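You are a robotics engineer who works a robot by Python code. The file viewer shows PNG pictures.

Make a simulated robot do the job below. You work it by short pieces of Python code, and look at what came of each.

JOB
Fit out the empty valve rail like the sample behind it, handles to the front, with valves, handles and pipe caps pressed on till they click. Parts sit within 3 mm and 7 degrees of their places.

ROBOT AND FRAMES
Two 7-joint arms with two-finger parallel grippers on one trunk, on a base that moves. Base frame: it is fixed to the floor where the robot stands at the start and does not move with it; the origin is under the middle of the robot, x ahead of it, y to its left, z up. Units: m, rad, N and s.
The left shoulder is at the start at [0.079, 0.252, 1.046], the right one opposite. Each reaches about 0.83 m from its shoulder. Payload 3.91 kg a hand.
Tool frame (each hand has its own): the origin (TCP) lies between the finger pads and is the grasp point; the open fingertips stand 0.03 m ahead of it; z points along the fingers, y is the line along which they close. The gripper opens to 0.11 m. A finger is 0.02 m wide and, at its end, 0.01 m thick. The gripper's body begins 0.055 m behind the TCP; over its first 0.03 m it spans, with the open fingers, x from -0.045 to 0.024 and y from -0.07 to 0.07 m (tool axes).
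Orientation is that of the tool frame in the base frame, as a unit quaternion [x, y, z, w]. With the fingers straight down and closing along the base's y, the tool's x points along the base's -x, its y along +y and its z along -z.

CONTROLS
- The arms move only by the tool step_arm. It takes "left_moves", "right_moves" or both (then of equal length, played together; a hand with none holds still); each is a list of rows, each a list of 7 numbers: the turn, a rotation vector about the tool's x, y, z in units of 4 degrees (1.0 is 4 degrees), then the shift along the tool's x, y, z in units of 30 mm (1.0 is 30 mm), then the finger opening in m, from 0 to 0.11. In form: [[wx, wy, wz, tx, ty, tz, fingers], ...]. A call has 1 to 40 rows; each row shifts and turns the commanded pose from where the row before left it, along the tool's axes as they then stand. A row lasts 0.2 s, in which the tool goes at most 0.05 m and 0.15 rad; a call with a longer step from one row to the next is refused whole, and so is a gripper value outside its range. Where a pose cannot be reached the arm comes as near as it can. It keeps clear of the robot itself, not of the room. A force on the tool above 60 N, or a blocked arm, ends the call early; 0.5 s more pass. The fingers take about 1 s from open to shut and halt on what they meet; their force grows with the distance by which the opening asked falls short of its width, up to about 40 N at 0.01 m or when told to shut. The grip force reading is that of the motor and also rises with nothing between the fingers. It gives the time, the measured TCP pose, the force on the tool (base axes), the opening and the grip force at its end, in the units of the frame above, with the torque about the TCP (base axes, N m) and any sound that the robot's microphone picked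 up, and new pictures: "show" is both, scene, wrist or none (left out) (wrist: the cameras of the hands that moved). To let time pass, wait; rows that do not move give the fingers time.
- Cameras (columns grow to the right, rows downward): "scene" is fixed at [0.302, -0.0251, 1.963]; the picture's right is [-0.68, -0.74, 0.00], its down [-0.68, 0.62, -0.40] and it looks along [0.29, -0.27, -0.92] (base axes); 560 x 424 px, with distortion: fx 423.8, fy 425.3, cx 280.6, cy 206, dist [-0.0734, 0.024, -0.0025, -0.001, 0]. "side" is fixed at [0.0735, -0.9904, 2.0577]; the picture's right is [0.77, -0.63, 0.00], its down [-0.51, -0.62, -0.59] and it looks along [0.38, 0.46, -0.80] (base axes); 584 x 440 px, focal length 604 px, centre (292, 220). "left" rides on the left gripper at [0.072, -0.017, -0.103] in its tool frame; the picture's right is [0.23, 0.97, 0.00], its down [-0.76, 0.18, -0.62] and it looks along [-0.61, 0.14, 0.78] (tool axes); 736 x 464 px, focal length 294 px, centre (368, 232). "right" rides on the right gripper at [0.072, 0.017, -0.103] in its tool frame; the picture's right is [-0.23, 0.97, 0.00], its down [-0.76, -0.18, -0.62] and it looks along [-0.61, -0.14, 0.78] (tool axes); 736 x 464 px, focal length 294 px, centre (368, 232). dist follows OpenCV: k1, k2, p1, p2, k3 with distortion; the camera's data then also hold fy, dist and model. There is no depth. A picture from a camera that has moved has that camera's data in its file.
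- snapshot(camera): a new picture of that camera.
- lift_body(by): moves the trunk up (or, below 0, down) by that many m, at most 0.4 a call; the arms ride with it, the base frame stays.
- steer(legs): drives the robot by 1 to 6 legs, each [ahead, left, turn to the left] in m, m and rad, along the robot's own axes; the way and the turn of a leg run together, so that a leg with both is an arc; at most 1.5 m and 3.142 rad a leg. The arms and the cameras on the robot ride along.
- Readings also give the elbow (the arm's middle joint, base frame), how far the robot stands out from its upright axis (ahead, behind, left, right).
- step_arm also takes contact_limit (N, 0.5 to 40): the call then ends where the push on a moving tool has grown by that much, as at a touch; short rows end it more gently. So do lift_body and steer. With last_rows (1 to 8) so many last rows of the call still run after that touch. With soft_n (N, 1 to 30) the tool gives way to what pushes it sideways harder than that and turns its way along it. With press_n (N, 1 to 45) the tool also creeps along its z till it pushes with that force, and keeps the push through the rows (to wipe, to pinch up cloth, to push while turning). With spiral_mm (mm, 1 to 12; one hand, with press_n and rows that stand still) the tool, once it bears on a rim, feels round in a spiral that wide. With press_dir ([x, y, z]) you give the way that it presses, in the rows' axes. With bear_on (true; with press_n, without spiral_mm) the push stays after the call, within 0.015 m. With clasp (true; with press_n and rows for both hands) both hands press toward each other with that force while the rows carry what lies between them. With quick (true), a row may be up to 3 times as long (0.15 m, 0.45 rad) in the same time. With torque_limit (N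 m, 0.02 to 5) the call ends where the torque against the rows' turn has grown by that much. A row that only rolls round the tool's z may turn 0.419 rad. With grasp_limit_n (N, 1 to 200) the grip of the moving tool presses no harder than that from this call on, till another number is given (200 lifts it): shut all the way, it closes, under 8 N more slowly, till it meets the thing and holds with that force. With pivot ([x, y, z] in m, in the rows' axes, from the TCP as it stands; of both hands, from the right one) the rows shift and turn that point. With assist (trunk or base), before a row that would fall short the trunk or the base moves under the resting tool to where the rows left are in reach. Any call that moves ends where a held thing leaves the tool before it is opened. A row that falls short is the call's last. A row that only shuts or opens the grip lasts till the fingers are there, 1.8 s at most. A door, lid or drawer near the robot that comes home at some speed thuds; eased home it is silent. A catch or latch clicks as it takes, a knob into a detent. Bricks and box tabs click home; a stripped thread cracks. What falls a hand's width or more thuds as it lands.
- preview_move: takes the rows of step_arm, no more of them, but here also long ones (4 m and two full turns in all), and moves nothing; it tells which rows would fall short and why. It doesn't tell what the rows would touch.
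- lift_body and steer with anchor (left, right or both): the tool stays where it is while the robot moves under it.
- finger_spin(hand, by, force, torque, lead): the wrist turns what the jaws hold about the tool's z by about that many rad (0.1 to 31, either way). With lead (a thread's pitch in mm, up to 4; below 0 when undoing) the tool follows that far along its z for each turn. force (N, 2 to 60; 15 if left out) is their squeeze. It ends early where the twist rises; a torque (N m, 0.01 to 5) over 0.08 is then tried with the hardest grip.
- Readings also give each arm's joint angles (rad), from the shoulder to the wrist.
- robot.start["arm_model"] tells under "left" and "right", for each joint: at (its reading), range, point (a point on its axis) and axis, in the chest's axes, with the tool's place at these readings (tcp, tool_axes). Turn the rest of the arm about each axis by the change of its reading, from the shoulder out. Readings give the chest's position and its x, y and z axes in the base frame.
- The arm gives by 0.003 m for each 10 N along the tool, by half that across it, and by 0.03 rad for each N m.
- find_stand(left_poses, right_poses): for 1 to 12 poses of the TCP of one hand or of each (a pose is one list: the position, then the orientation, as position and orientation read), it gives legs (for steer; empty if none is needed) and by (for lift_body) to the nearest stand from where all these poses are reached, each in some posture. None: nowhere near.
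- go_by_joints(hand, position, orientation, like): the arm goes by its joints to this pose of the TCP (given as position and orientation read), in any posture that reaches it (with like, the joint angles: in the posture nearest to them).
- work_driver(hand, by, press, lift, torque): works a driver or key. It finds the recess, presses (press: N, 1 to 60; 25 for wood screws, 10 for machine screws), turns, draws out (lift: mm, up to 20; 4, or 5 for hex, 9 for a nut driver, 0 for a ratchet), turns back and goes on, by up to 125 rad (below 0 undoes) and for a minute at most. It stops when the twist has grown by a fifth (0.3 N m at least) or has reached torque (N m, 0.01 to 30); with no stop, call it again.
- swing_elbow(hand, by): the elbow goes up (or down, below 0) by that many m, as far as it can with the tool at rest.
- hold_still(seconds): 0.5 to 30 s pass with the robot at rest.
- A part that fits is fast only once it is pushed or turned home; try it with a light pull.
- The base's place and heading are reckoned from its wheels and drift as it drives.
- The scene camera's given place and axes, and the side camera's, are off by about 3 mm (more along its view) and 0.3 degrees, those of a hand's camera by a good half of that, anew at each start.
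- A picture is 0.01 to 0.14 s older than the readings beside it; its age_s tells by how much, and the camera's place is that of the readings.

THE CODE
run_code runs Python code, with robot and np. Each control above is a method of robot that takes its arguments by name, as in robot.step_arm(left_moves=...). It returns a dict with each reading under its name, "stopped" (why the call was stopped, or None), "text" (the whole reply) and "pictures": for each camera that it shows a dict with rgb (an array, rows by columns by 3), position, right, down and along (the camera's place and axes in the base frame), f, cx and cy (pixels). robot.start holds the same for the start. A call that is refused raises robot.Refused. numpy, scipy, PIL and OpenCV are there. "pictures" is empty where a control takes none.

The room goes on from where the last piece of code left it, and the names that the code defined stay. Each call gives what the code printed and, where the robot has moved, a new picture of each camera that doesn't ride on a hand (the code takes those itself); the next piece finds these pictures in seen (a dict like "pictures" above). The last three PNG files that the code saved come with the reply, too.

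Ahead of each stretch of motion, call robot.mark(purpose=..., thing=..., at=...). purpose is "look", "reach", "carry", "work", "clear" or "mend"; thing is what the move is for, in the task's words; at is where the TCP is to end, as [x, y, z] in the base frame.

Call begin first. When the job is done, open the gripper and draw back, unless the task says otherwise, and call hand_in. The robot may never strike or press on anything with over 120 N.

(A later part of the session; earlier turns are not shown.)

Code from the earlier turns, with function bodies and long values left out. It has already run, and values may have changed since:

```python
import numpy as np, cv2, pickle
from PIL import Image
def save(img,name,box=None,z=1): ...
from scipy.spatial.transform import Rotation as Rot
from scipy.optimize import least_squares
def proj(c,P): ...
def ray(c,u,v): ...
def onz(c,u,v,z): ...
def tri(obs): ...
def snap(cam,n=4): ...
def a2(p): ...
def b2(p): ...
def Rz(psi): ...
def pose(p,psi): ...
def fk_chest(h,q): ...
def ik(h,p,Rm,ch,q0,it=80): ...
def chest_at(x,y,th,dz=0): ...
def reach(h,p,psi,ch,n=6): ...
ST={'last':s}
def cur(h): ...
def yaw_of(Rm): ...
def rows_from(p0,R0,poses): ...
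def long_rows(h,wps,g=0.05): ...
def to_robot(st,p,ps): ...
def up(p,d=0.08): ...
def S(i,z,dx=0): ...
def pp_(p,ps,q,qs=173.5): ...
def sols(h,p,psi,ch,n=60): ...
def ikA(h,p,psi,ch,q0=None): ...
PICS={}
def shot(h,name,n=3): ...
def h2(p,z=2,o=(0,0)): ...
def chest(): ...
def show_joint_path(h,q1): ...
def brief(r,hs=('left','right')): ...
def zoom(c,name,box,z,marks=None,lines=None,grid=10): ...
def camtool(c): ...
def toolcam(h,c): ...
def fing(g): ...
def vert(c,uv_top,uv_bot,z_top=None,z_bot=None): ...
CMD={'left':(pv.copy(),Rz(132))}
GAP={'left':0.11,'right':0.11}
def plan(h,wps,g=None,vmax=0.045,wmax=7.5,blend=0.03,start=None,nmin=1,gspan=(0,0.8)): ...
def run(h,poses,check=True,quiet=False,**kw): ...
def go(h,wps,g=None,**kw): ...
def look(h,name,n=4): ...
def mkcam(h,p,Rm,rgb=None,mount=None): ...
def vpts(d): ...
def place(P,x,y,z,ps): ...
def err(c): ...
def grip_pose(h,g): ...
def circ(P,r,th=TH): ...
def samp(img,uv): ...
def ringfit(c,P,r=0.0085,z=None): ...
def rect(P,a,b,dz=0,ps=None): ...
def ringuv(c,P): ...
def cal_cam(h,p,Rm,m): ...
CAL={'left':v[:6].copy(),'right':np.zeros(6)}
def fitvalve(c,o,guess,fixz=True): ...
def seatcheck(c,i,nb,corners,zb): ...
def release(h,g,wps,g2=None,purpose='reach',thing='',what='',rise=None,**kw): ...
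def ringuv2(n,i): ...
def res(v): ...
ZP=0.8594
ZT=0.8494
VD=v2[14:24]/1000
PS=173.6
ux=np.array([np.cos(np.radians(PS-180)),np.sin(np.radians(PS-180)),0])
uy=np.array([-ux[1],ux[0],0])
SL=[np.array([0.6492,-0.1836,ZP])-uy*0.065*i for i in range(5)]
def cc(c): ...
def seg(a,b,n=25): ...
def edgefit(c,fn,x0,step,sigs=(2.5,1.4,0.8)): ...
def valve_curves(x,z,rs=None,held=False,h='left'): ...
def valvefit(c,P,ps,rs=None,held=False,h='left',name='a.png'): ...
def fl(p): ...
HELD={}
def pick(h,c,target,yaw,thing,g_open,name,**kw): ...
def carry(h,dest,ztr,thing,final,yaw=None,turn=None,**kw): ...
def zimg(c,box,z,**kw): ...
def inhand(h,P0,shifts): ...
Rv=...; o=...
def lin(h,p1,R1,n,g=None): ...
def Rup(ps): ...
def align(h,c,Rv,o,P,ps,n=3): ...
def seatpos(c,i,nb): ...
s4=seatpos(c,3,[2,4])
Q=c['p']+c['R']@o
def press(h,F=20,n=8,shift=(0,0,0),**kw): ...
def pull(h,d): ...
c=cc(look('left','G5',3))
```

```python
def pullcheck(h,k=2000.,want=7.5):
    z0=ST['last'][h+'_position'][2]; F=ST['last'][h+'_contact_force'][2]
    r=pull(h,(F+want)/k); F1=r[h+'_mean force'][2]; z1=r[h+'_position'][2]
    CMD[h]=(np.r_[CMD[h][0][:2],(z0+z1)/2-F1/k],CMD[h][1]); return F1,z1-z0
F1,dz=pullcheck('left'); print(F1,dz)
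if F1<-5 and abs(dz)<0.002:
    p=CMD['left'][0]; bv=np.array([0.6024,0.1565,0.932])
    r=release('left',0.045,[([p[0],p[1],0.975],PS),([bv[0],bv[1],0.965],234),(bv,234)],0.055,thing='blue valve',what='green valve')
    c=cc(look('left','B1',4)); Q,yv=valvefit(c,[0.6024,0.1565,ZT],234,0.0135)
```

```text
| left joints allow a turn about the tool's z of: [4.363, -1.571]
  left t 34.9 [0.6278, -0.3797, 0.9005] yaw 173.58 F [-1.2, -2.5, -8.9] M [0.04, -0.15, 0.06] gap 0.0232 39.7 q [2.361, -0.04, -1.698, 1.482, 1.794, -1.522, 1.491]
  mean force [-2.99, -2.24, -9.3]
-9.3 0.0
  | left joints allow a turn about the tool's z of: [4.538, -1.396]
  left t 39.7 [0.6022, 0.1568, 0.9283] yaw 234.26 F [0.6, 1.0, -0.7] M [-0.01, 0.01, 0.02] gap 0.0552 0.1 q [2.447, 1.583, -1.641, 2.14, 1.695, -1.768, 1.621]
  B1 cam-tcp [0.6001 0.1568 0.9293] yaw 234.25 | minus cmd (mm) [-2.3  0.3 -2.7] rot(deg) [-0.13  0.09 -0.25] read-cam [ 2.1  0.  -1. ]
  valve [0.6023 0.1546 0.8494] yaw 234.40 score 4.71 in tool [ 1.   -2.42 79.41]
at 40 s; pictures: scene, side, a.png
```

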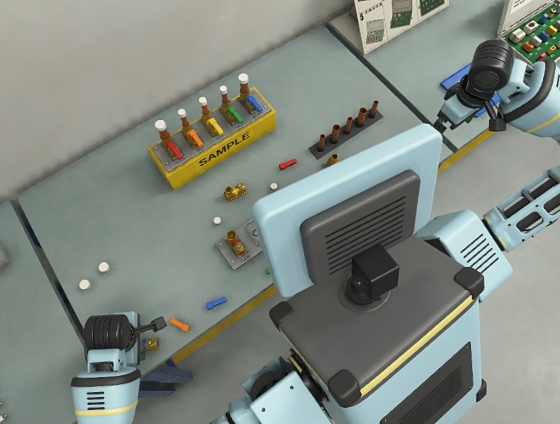

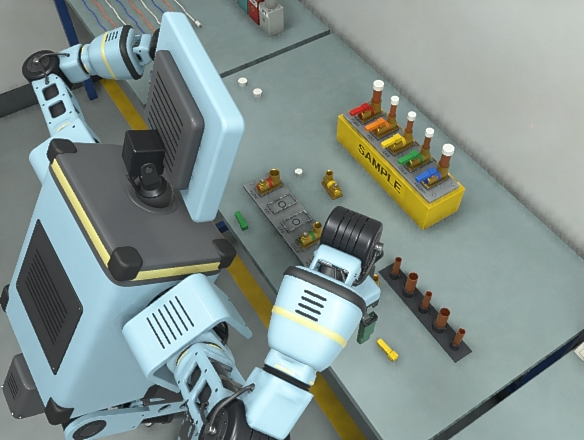

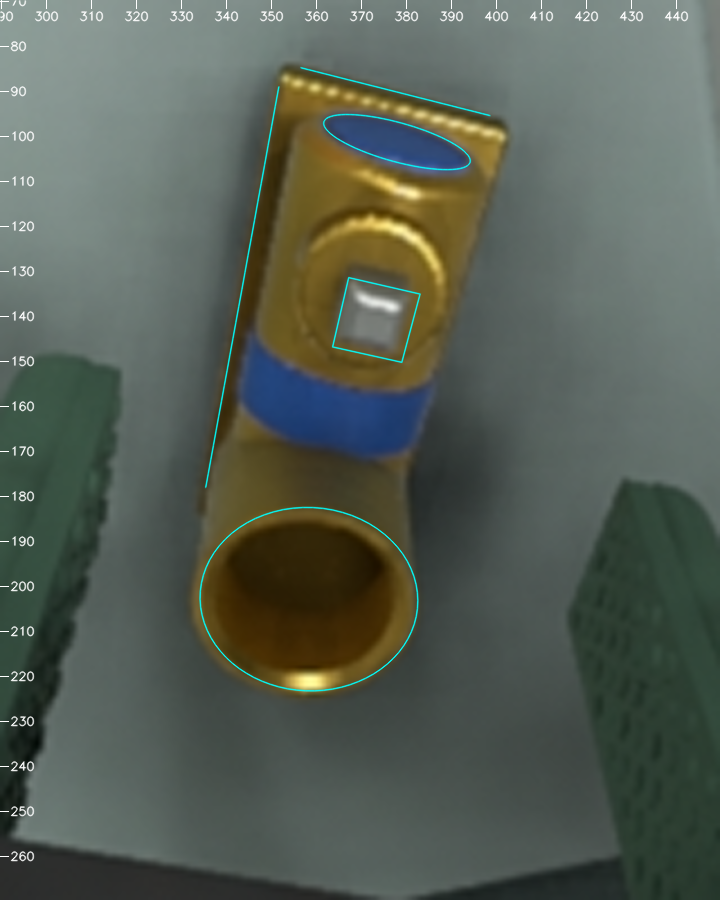

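```python
def sync(h,c): CMD[h]=(c['p'].copy(),CMD[h][1])
sync('left',c)
c=pick('left',c,[Q[0],Q[1],0.8875],yv,'blue valve',0.045,'B2')
Q,_=valvefit(c,np.r_[c['p'][:2],ZT],yaw_of(c['R']),held=True,name='/tmp/t.png'); HELD['left']=c['R'].T@(Q-c['p'])
d=SL[4]-Rz(PS)@HELD['left']+uy*0.001
carry('left',d+[0,0,0.011],0.968,'blue valve',d)
c=cc(look('left','B3',4)); save(c['rgb'],'c.png',None,2)
Image.fromarray(np.hstack([zimg(PICS['B2'],(335,85,430,272),6),zimg(PICS['B3'],(335,85,430,272),6)])).save('a.png')
```

```text
| left joints allow a turn about the tool's z of: [4.538, -1.396]
  left t 41.6 [0.6031, 0.1548, 0.8889] yaw 234.10 F [0.0, 0.6, 0.1] M [0.0, 0.0, 0.02] gap 0.0231 40.4 q [2.36, 1.593, -1.688, 2.161, 1.623, -1.655, 1.621]
  B2 cam-tcp [0.6018 0.1543 0.8884] yaw 234.25 | minus cmd (mm) [-0.5 -0.2  0.9] rot(deg) [-0.15  0.01 -0.1 ] read-cam [1.3 0.5 0.5]
  valve [0.6027 0.1556 0.8494] yaw 234.25 score 4.99 in tool [-0.97  0.29 39.27]
  | left joints allow a turn about the tool's z of: [4.363, -1.396]
  left t 45.6 [0.6223, -0.4418, 0.9095] yaw 173.69 F [-1.2, -0.1, -3.0] M [-0.02, 0.0, 0.01] gap 0.0231 40.2 q [2.293, -0.199, -1.597, 1.272, 1.724, -1.56, 1.466]
  B3 cam-tcp [ 0.6207 -0.4418  0.9099] yaw 173.82 | minus cmd (mm) [ 1.4 -0.6  0.3] rot(deg) [ 0.07 -0.11 -0.22] read-cam [ 1.6 -0.  -0.4]
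at 46 s; pictures: scene, side, c.png, t.png, a.png
```

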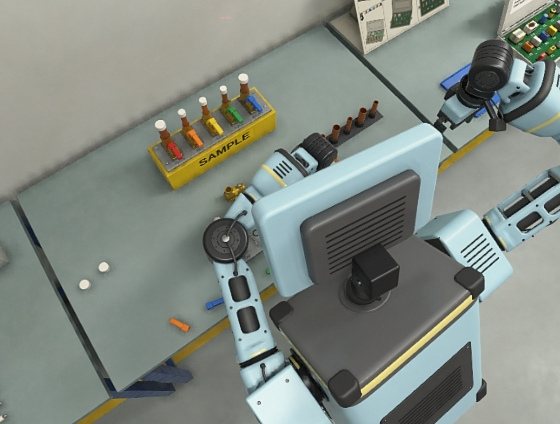

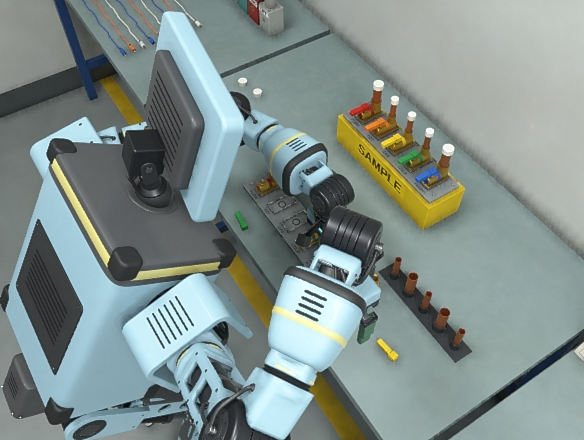

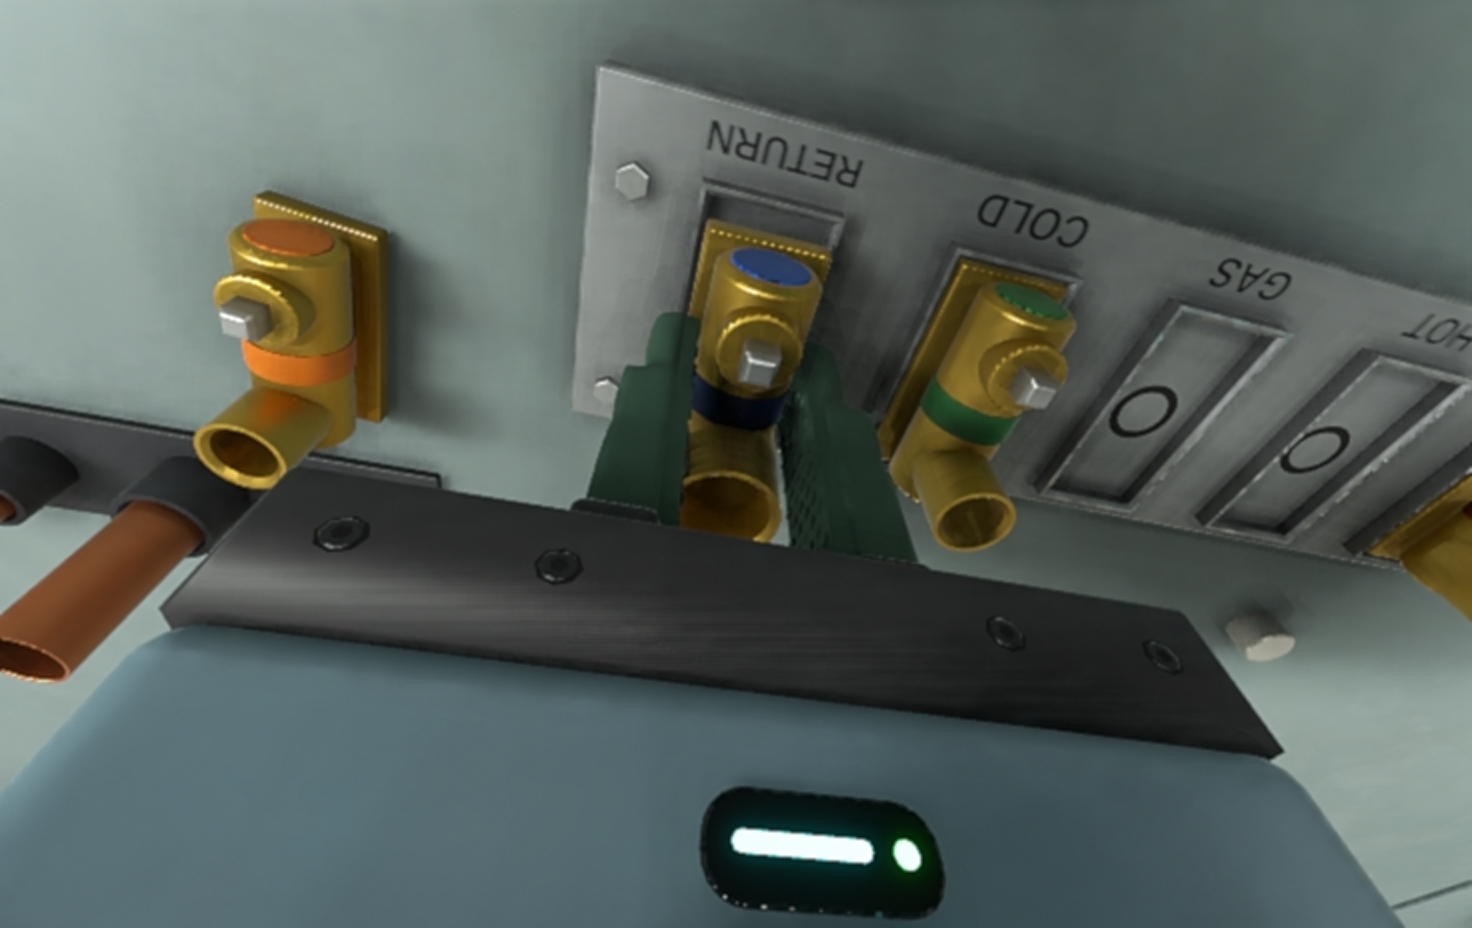

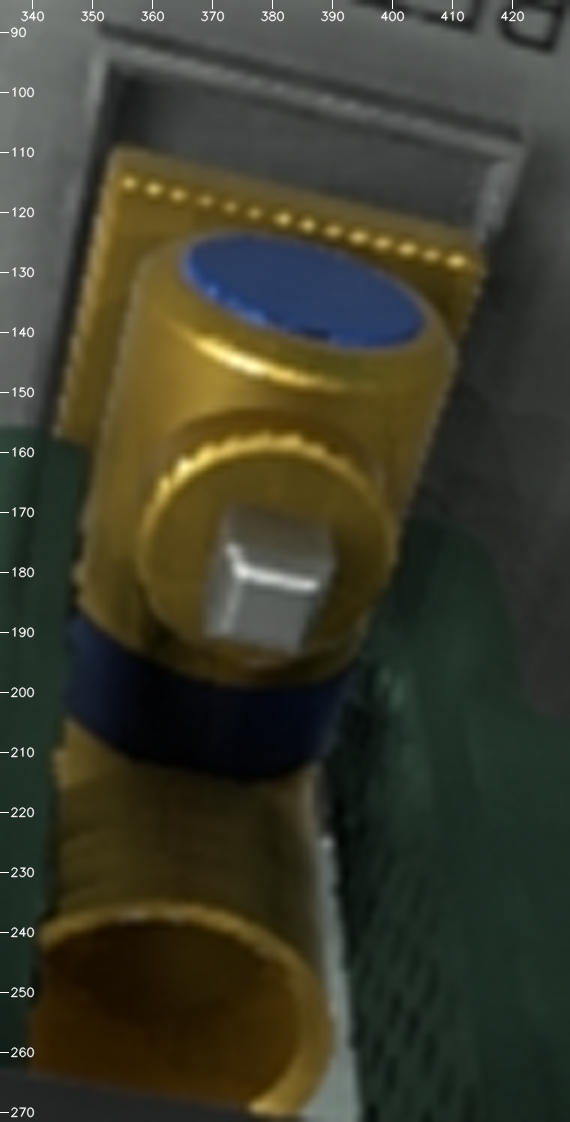

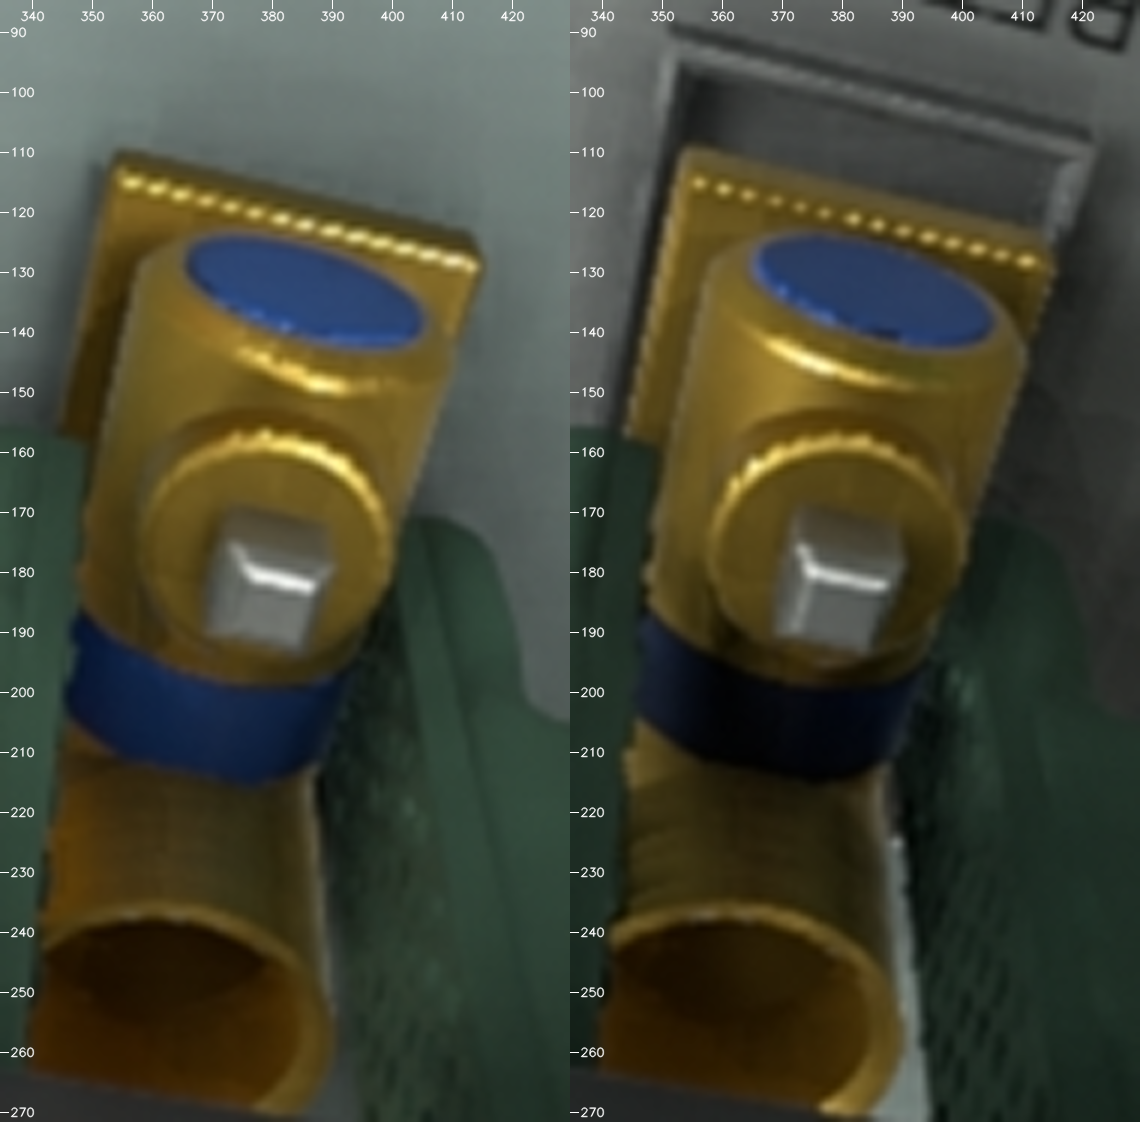

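```python
def seat_front(c,a,b):
    A,B_=onz(c,*a,ZP),onz(c,*b,ZP); print('  seat width %.1f'%(np.linalg.norm(A-B_)*1000)); return (A+B_)/2+ux*0.0349
F_=np.diag([1,-1,-1.])
s5=seat_front(c,(351.2,88.5),(420,105.3)); print(s5,seatpos(c,4,[2]))
Q=c['p']+c['R']@HELD['left']; print('to seat',((s5-Q)@ux*1000).round(2),((s5-Q)@uy*1000).round(2),(Q-s5)[2])
# same measure on earlier pictures, as a check
c6=cc(PICS['L5']); print(seat_front(c6,(347,92),(418.5,110)),seatpos(c6,0,[1]))
```

```text
seat width 35.1
[ 0.62   -0.4418  0.8594] [ 0.6199 -0.4412  0.8594]
to seat -2.51 -0.46 0.011044179257338804
  seat width 35.2
[ 0.6495 -0.1841  0.8594] [ 0.6494 -0.184   0.8594]
at 46 s; pictures: none, as the robot has not moved
```

```python
r=align('left',c,F_,HELD['left'],s5+[0,0,0.0065],PS,n=2)
c=cc(look('left','B4',3)); zoom(c,'b.png',(335,85,430,200),6)
s5=seatpos(c,4,[2]); Q=c['p']+c['R']@HELD['left']; e=s5-Q; print('to seat',(e@ux*1000).round(2),(e@uy*1000).round(2),-e[2])
if abs(e@ux)<0.0012 and abs(e@uy)<0.0015:
    robot.mark(purpose='work',thing='blue valve',at=fl(CMD['left'][0]-[0,0,.0065]))
    r=press('left',20,8,ux*(e@ux)*0.7)
    c=cc(look('left','B5',3)); zoom(c,'a.png',(335,85,430,272),6)
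    if 'snap' in str(r.get('heard')): print(pullcheck('left',2200,7))
```

```text
| left joints allow a turn about the tool's z of: [4.363, -1.396]
  left t 46.4 [0.6193, -0.4432, 0.904] yaw 173.81 F [-0.1, -0.1, -3.5] M [0.01, 0.01, 0.01] gap 0.0231 39.9 q [2.286, -0.197, -1.6, 1.285, 1.719, -1.555, 1.478]
  B4 cam-tcp [ 0.6171 -0.4427  0.9044] yaw 173.93 | minus cmd (mm) [ 0.2 -1.3 -0.7] rot(deg) [ 0.07 -0.22 -0.55] read-cam [ 2.2 -0.5 -0.4]
to seat -0.47 -1.0 0.005553329815655705
  | left joints allow a turn about the tool's z of: [4.363, -1.396] / heard: snap
  left t 48.3 [0.6188, -0.4421, 0.8978] yaw 173.81 F [2.0, -1.6, 16.3] M [0.1, 0.15, 0.0] gap 0.0231 40.1 q [2.272, -0.197, -1.606, 1.288, 1.703, -1.548, 1.478]
  B5 cam-tcp [ 0.6179 -0.4414  0.8987] yaw 173.88 | minus cmd (mm) [ 1.4 -0.  -6.5] rot(deg) [ 0.16 -0.43 -0.49] read-cam [ 0.9 -0.7 -0.9]
  | left joints allow a turn about the tool's z of: [4.363, -1.396]
  left t 49.4 [0.6188, -0.4421, 0.8978] yaw 173.81 F [1.2, -1.8, -5.8] M [-0.04, 0.0, -0.06] gap 0.0231 39.6 q [2.271, -0.194, -1.602, 1.293, 1.702, -1.55, 1.484]
  mean force [1.63, -1.49, -4.64]
(-4.64, 0.0)
at 49 s; pictures: scene, side, b.png, a.png
```

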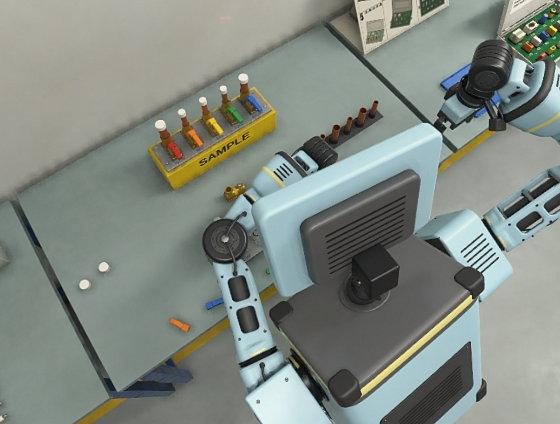

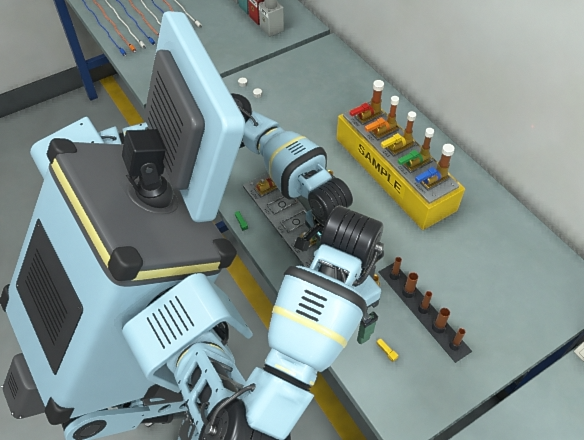

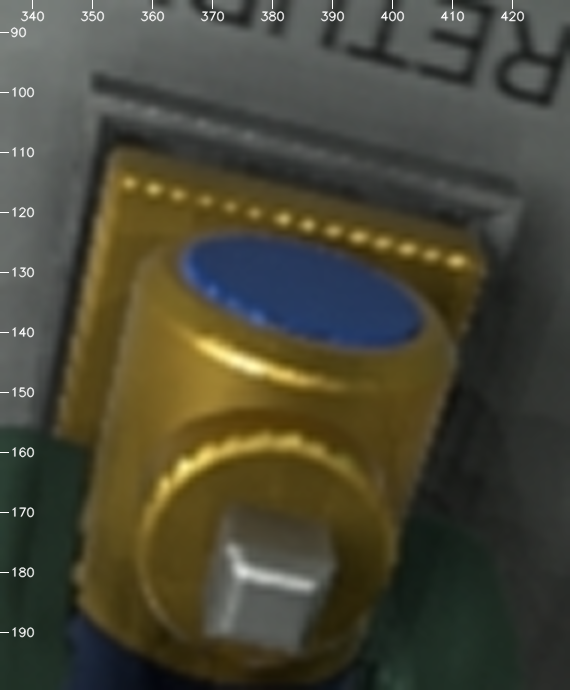

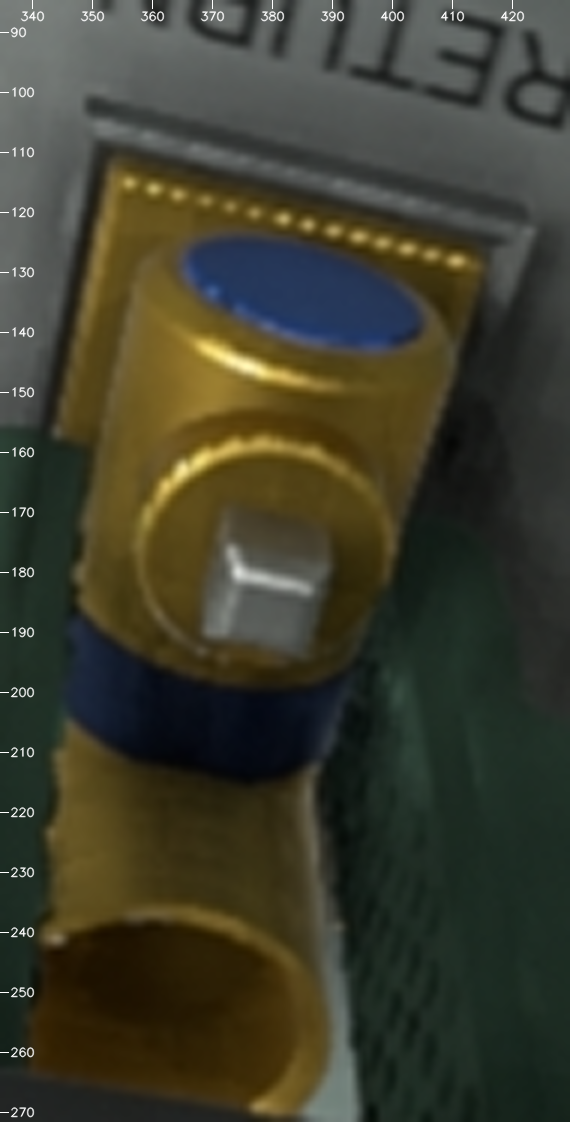

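```python
p=CMD['left'][0]; yvp=np.array([0.776,-0.286,0.932])
r=release('left',0.045,[([p[0],p[1],0.97],PS),([yvp[0],yvp[1],0.96],258),(yvp,258)],0.055,thing='yellow valve',what='blue valve')
c=cc(look('left','Y1',4)); Q,yv=valvefit(c,[0.776,-0.286,ZT],258,0.0102); save(c['rgb'],'c.png',None,2)
```

```text
| left joints allow a turn about the tool's z of: [5.411, -0.524]
  left t 53.5 [0.7774, -0.2871, 0.9324] yaw 258.07 F [0.2, 0.0, -1.1] M [0.01, 0.04, -0.02] gap 0.0545 0.0 q [2.32, 0.143, -1.63, 1.154, 1.744, -1.609, 2.477]
  Y1 cam-tcp [ 0.7777 -0.2875  0.9312] yaw 258.05 | minus cmd (mm) [ 1.7 -1.5 -0.8] rot(deg) [-0.05 -0.04 -0.05] read-cam [-0.3  0.4  1.2]
  valve [ 0.776  -0.2859  0.8494] yaw 256.57 score 4.45 in tool [-0.98  1.75 82.39]
at 53 s; pictures: scene, side, a.png, c.png
```

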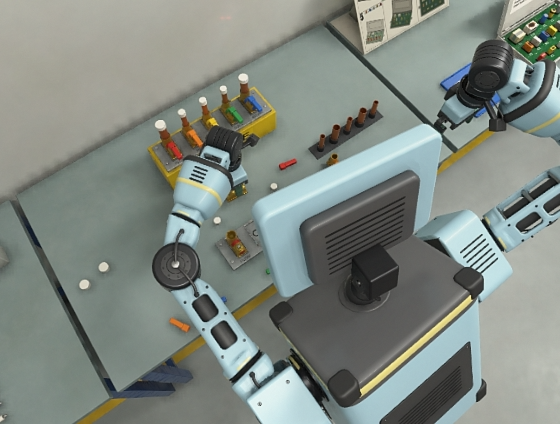

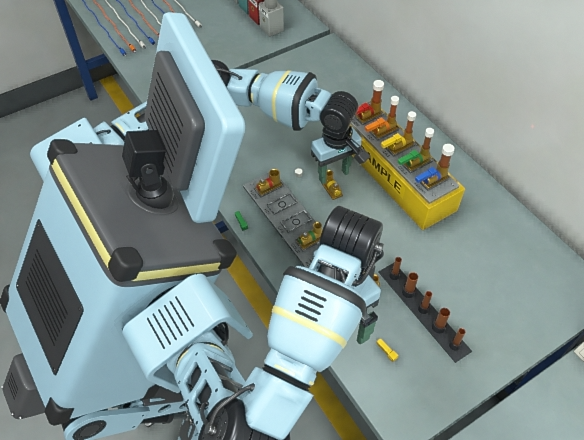

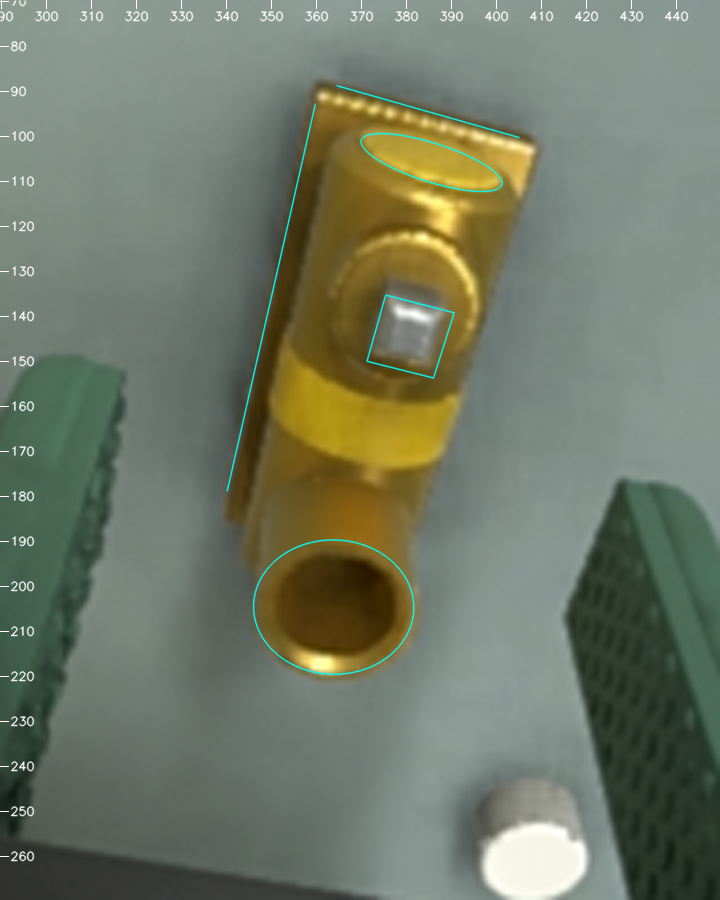

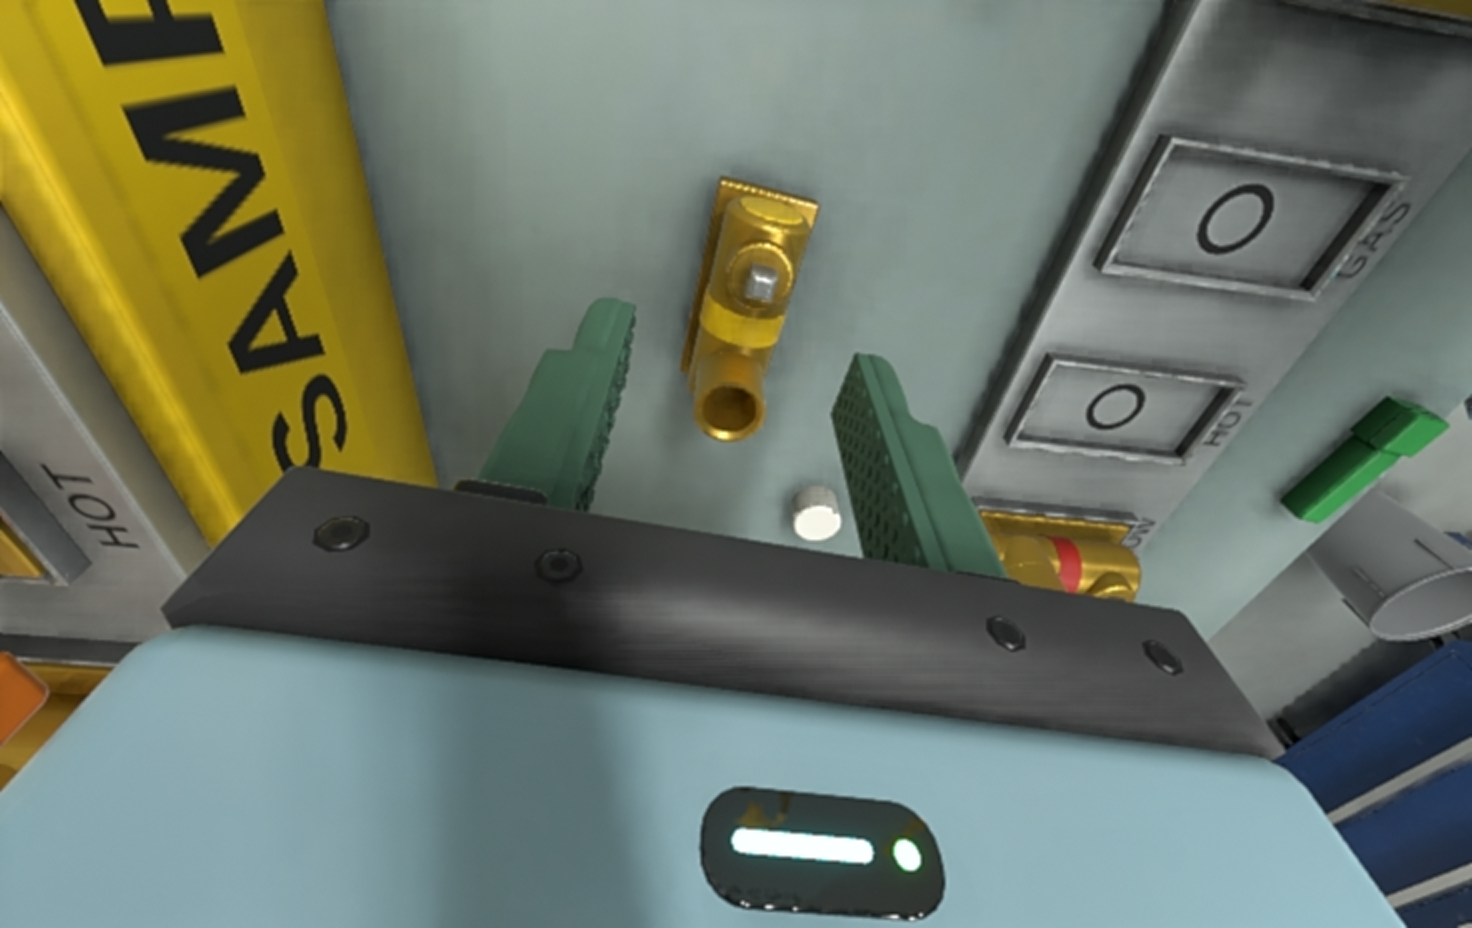

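```python
sync('left',c)
c=pick('left',c,[Q[0],Q[1],0.8875],yv,'yellow valve',0.045,'Y2')
Q,_=valvefit(c,np.r_[c['p'][:2],ZT],yaw_of(c['R']),held=True,name='b.png'); HELD['left']=c['R'].T@(Q-c['p'])
d=SL[2]-Rz(PS)@HELD['left']+uy*0.0005
carry('left',d+[0,0,0.011],0.955,'yellow valve',d)
c=cc(look('left','Y3',4))
Image.fromarray(np.hstack([zimg(PICS['Y2'],(335,85,430,272),6),zimg(PICS['Y3'],(335,85,430,272),6)])).save('a.png')
s3=seatpos(c,2,[1]); Q=c['p']+c['R']@HELD['left']; e=s3-Q; print(s3,'to seat',(e@ux*1000).round(2),(e@uy*1000).round(2),-e[2])
```

```text
| left joints allow a turn about the tool's z of: [5.411, -0.524]
  left t 55.3 [0.7776, -0.2854, 0.8878] yaw 256.60 F [0.0, -0.3, -0.4] M [0.02, 0.01, 0.01] gap 0.0232 39.9 q [2.25, 0.157, -1.651, 1.194, 1.689, -1.55, 2.475]
  Y2 cam-tcp [ 0.7756 -0.2853  0.8875] yaw 256.68 | minus cmd (mm) [-0.4  0.6  0. ] rot(deg) [-0.14  0.02 -0.16] read-cam [ 2.  -0.1  0.3]
  valve [ 0.7764 -0.2856  0.8494] yaw 256.68 score 4.71 in tool [ 0.3   0.06 38.26]
  | left joints allow a turn about the tool's z of: [4.363, -1.92]
  left t 58.7 [0.6358, -0.3127, 0.9095] yaw 173.69 F [-1.1, -0.6, -2.7] M [-0.03, -0.02, -0.03] gap 0.0232 39.7 q [2.241, 0.201, -1.545, 1.712, 1.67, -1.602, 1.51]
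  Y3 cam-tcp [ 0.6344 -0.3114  0.9093] yaw 173.85 | minus cmd (mm) [-0.7  0.9  0.7] rot(deg) [-0.05 -0.1  -0.25] read-cam [ 1.4 -1.3  0.2]
[ 0.6344 -0.3123  0.8594] to seat -0.47 -0.35 0.011759754237126274
at 59 s; pictures: scene, side, b.png, t.png, a.png
```

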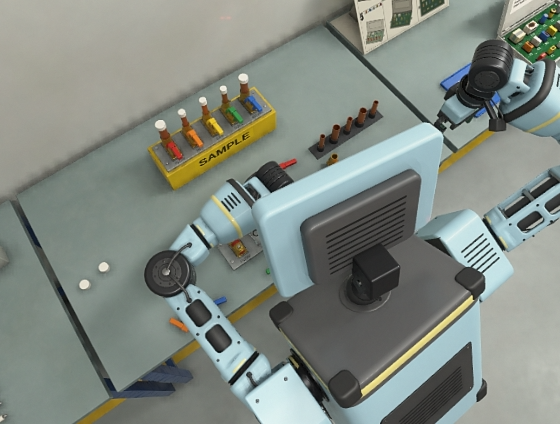

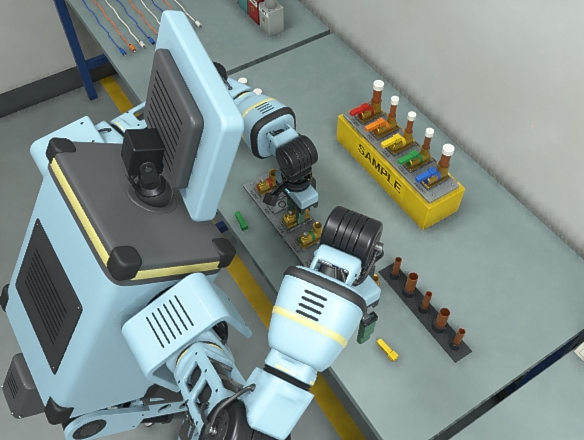

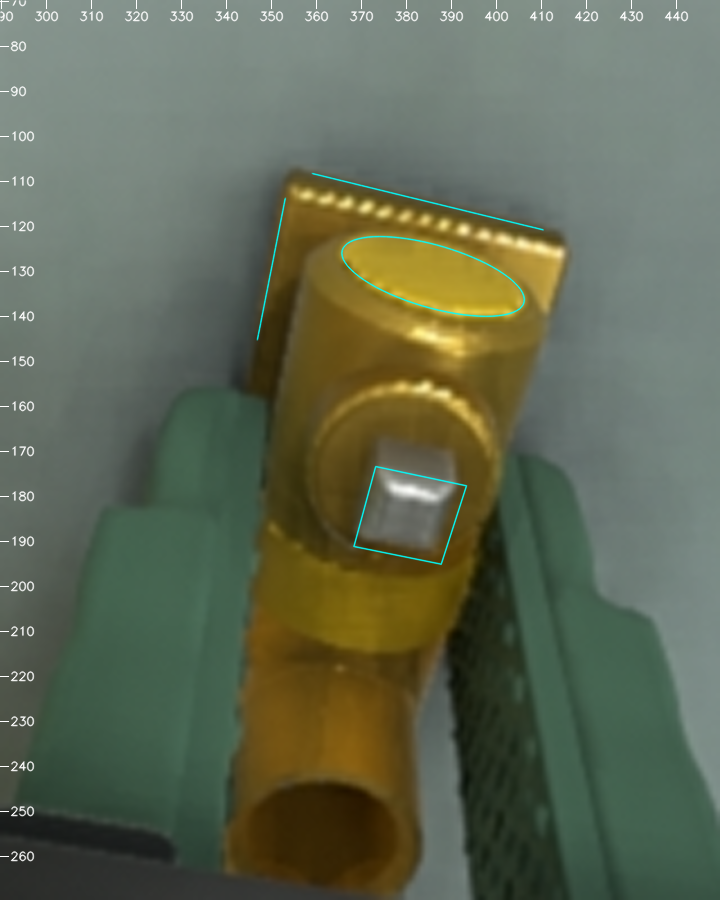

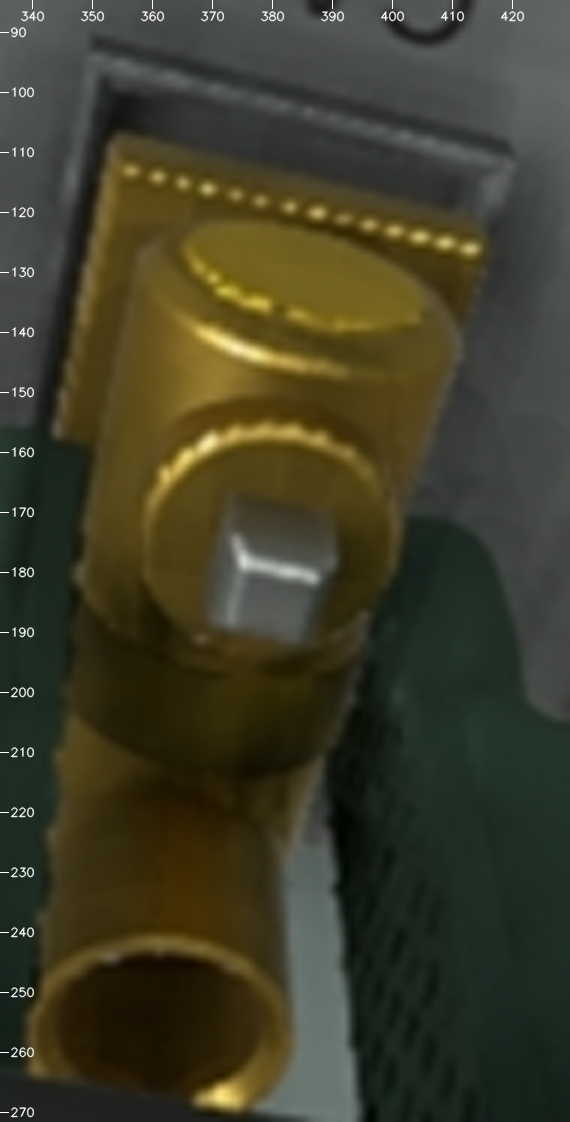

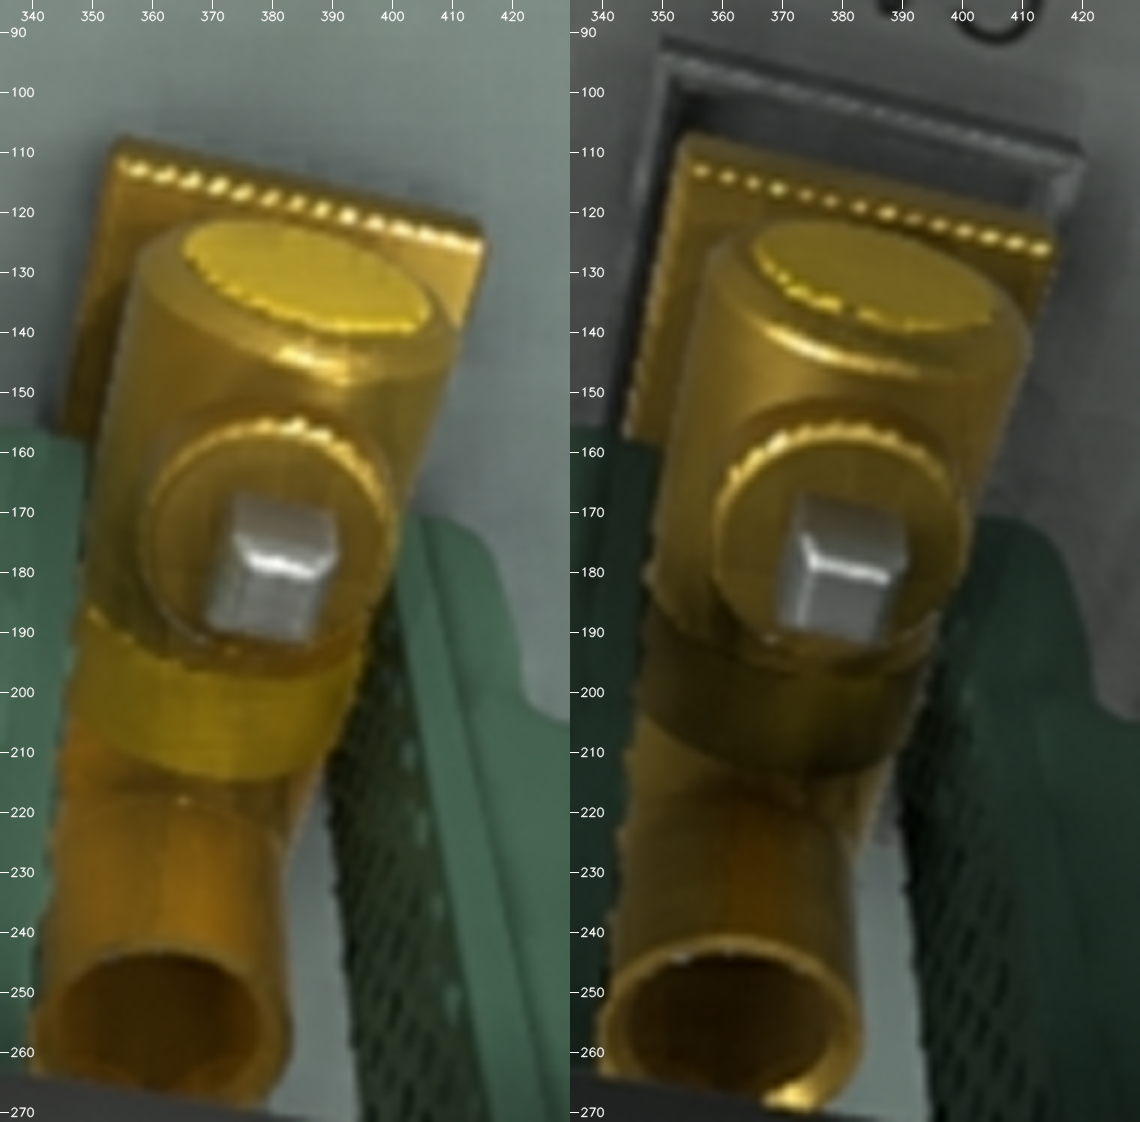

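```python
print(seat_front(c,(349.8,90.3),(419.3,107.3)))
r=align('left',c,F_,HELD['left'],s3+[0,0,0.0065],PS,n=1)
robot.mark(purpose='work',thing='yellow valve',at=fl(CMD['left'][0]-[0,0,.0065]))
r=press('left',20,8)
c=cc(look('left','Y5',3)); zoom(c,'a.png',(335,85,430,272),5)
if 'snap' in str(r.get('heard')): print(pullcheck('left',2050,8))
```

```text
seat width 35.5
[ 0.6345 -0.3124  0.8594]
  | left joints allow a turn about the tool's z of: [4.363, -1.92]
  left t 59.4 [0.6349, -0.3144, 0.9041] yaw 173.35 F [-0.1, -0.9, -2.5] M [0.03, 0.01, -0.04] gap 0.0232 40.0 q [2.248, 0.199, -1.541, 1.714, 1.674, -1.607, 1.51]
  | left joints allow a turn about the tool's z of: [4.363, -1.396] / heard: snap
  left t 61.1 [0.6359, -0.3121, 0.8969] yaw 173.46 F [-0.1, 1.7, 16.7] M [0.15, 0.1, 0.02] gap 0.0232 40.2 q [2.236, 0.199, -1.546, 1.712, 1.66, -1.602, 1.508]
  Y5 cam-tcp [ 0.6341 -0.3128  0.8976] yaw 173.55 | minus cmd (mm) [-0.5 -0.1 -5.8] rot(deg) [-0.18 -0.15 -0.2 ] read-cam [ 1.8  0.7 -0.7]
  | left joints allow a turn about the tool's z of: [4.363, -1.92]
  left t 62.2 [0.636, -0.3121, 0.8969] yaw 173.46 F [0.7, 2.4, -10.7] M [-0.07, -0.11, -0.01] gap 0.0232 40.2 q [2.234, 0.199, -1.543, 1.717, 1.66, -1.604, 1.513]
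  mean force [1.23, 1.44, -10.25]
(-10.25, 0.0)
at 62 s; pictures: scene, side, a.png
```

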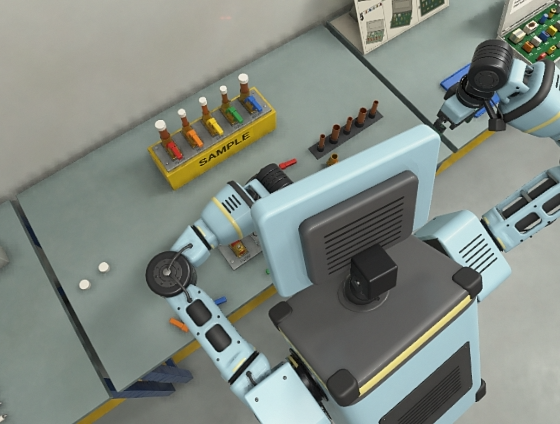

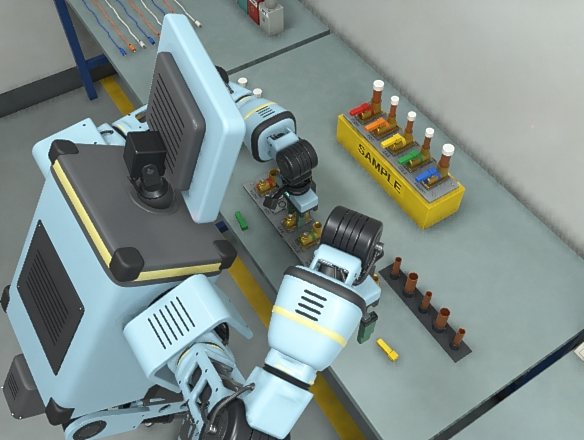

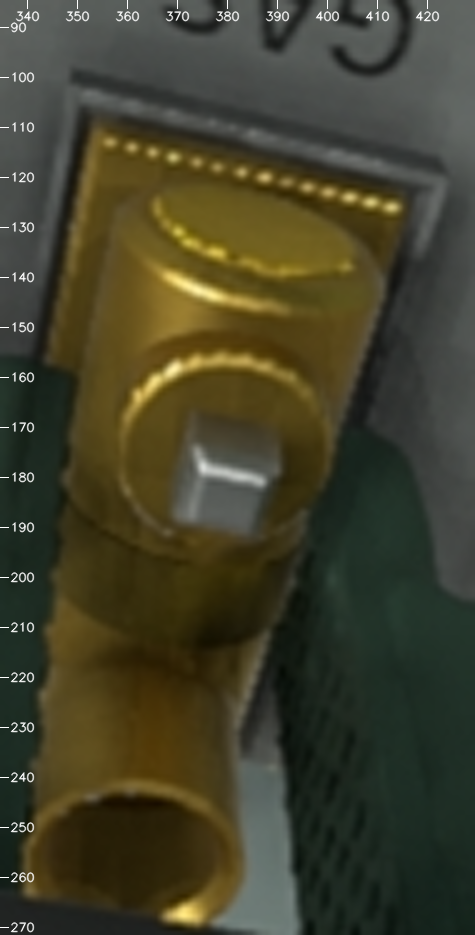

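```python
p=CMD['left'][0]; hp=np.array([0.5686,0.0525,0.912])
wp=[([p[0],p[1],0.972],PS),([0.62,-0.08,0.968],80),([hp[0],hp[1],0.945],24),(hp,24)]
print(robot.preview_move(left_moves=rows_from(*CMD['left'],plan('left',wp,0.04)))['text'],len(plan('left',wp,0.04)))
r=release('left',0.045,wp,0.042,thing='orange handle',what='yellow valve')
c=cc(look('left','HO1',4)); save(c['rgb'],'c.png',None,2); zoom(c,'a.png',(320,60,450,220),7)
```

```text
every row is in reach 24
  | left joints allow a turn about the tool's z of: [1.222, -4.538]
  left t 68.8 [0.5676, 0.0539, 0.9117] yaw 23.77 F [0.0, 0.2, 0.1] M [0.0, 0.0, 0.0] gap 0.0421 0.0 q [2.051, 1.422, -1.262, 2.393, 1.719, -1.726, -1.639]
  HO1 cam-tcp [0.5685 0.0523 0.9111] yaw 23.89 | minus cmd (mm) [-0.1 -0.2 -0.9] rot(deg) [-0.08 -0.14  0.11] read-cam [-0.9  1.6  0.6]
at 69 s; pictures: scene, side, c.png, a.png
```

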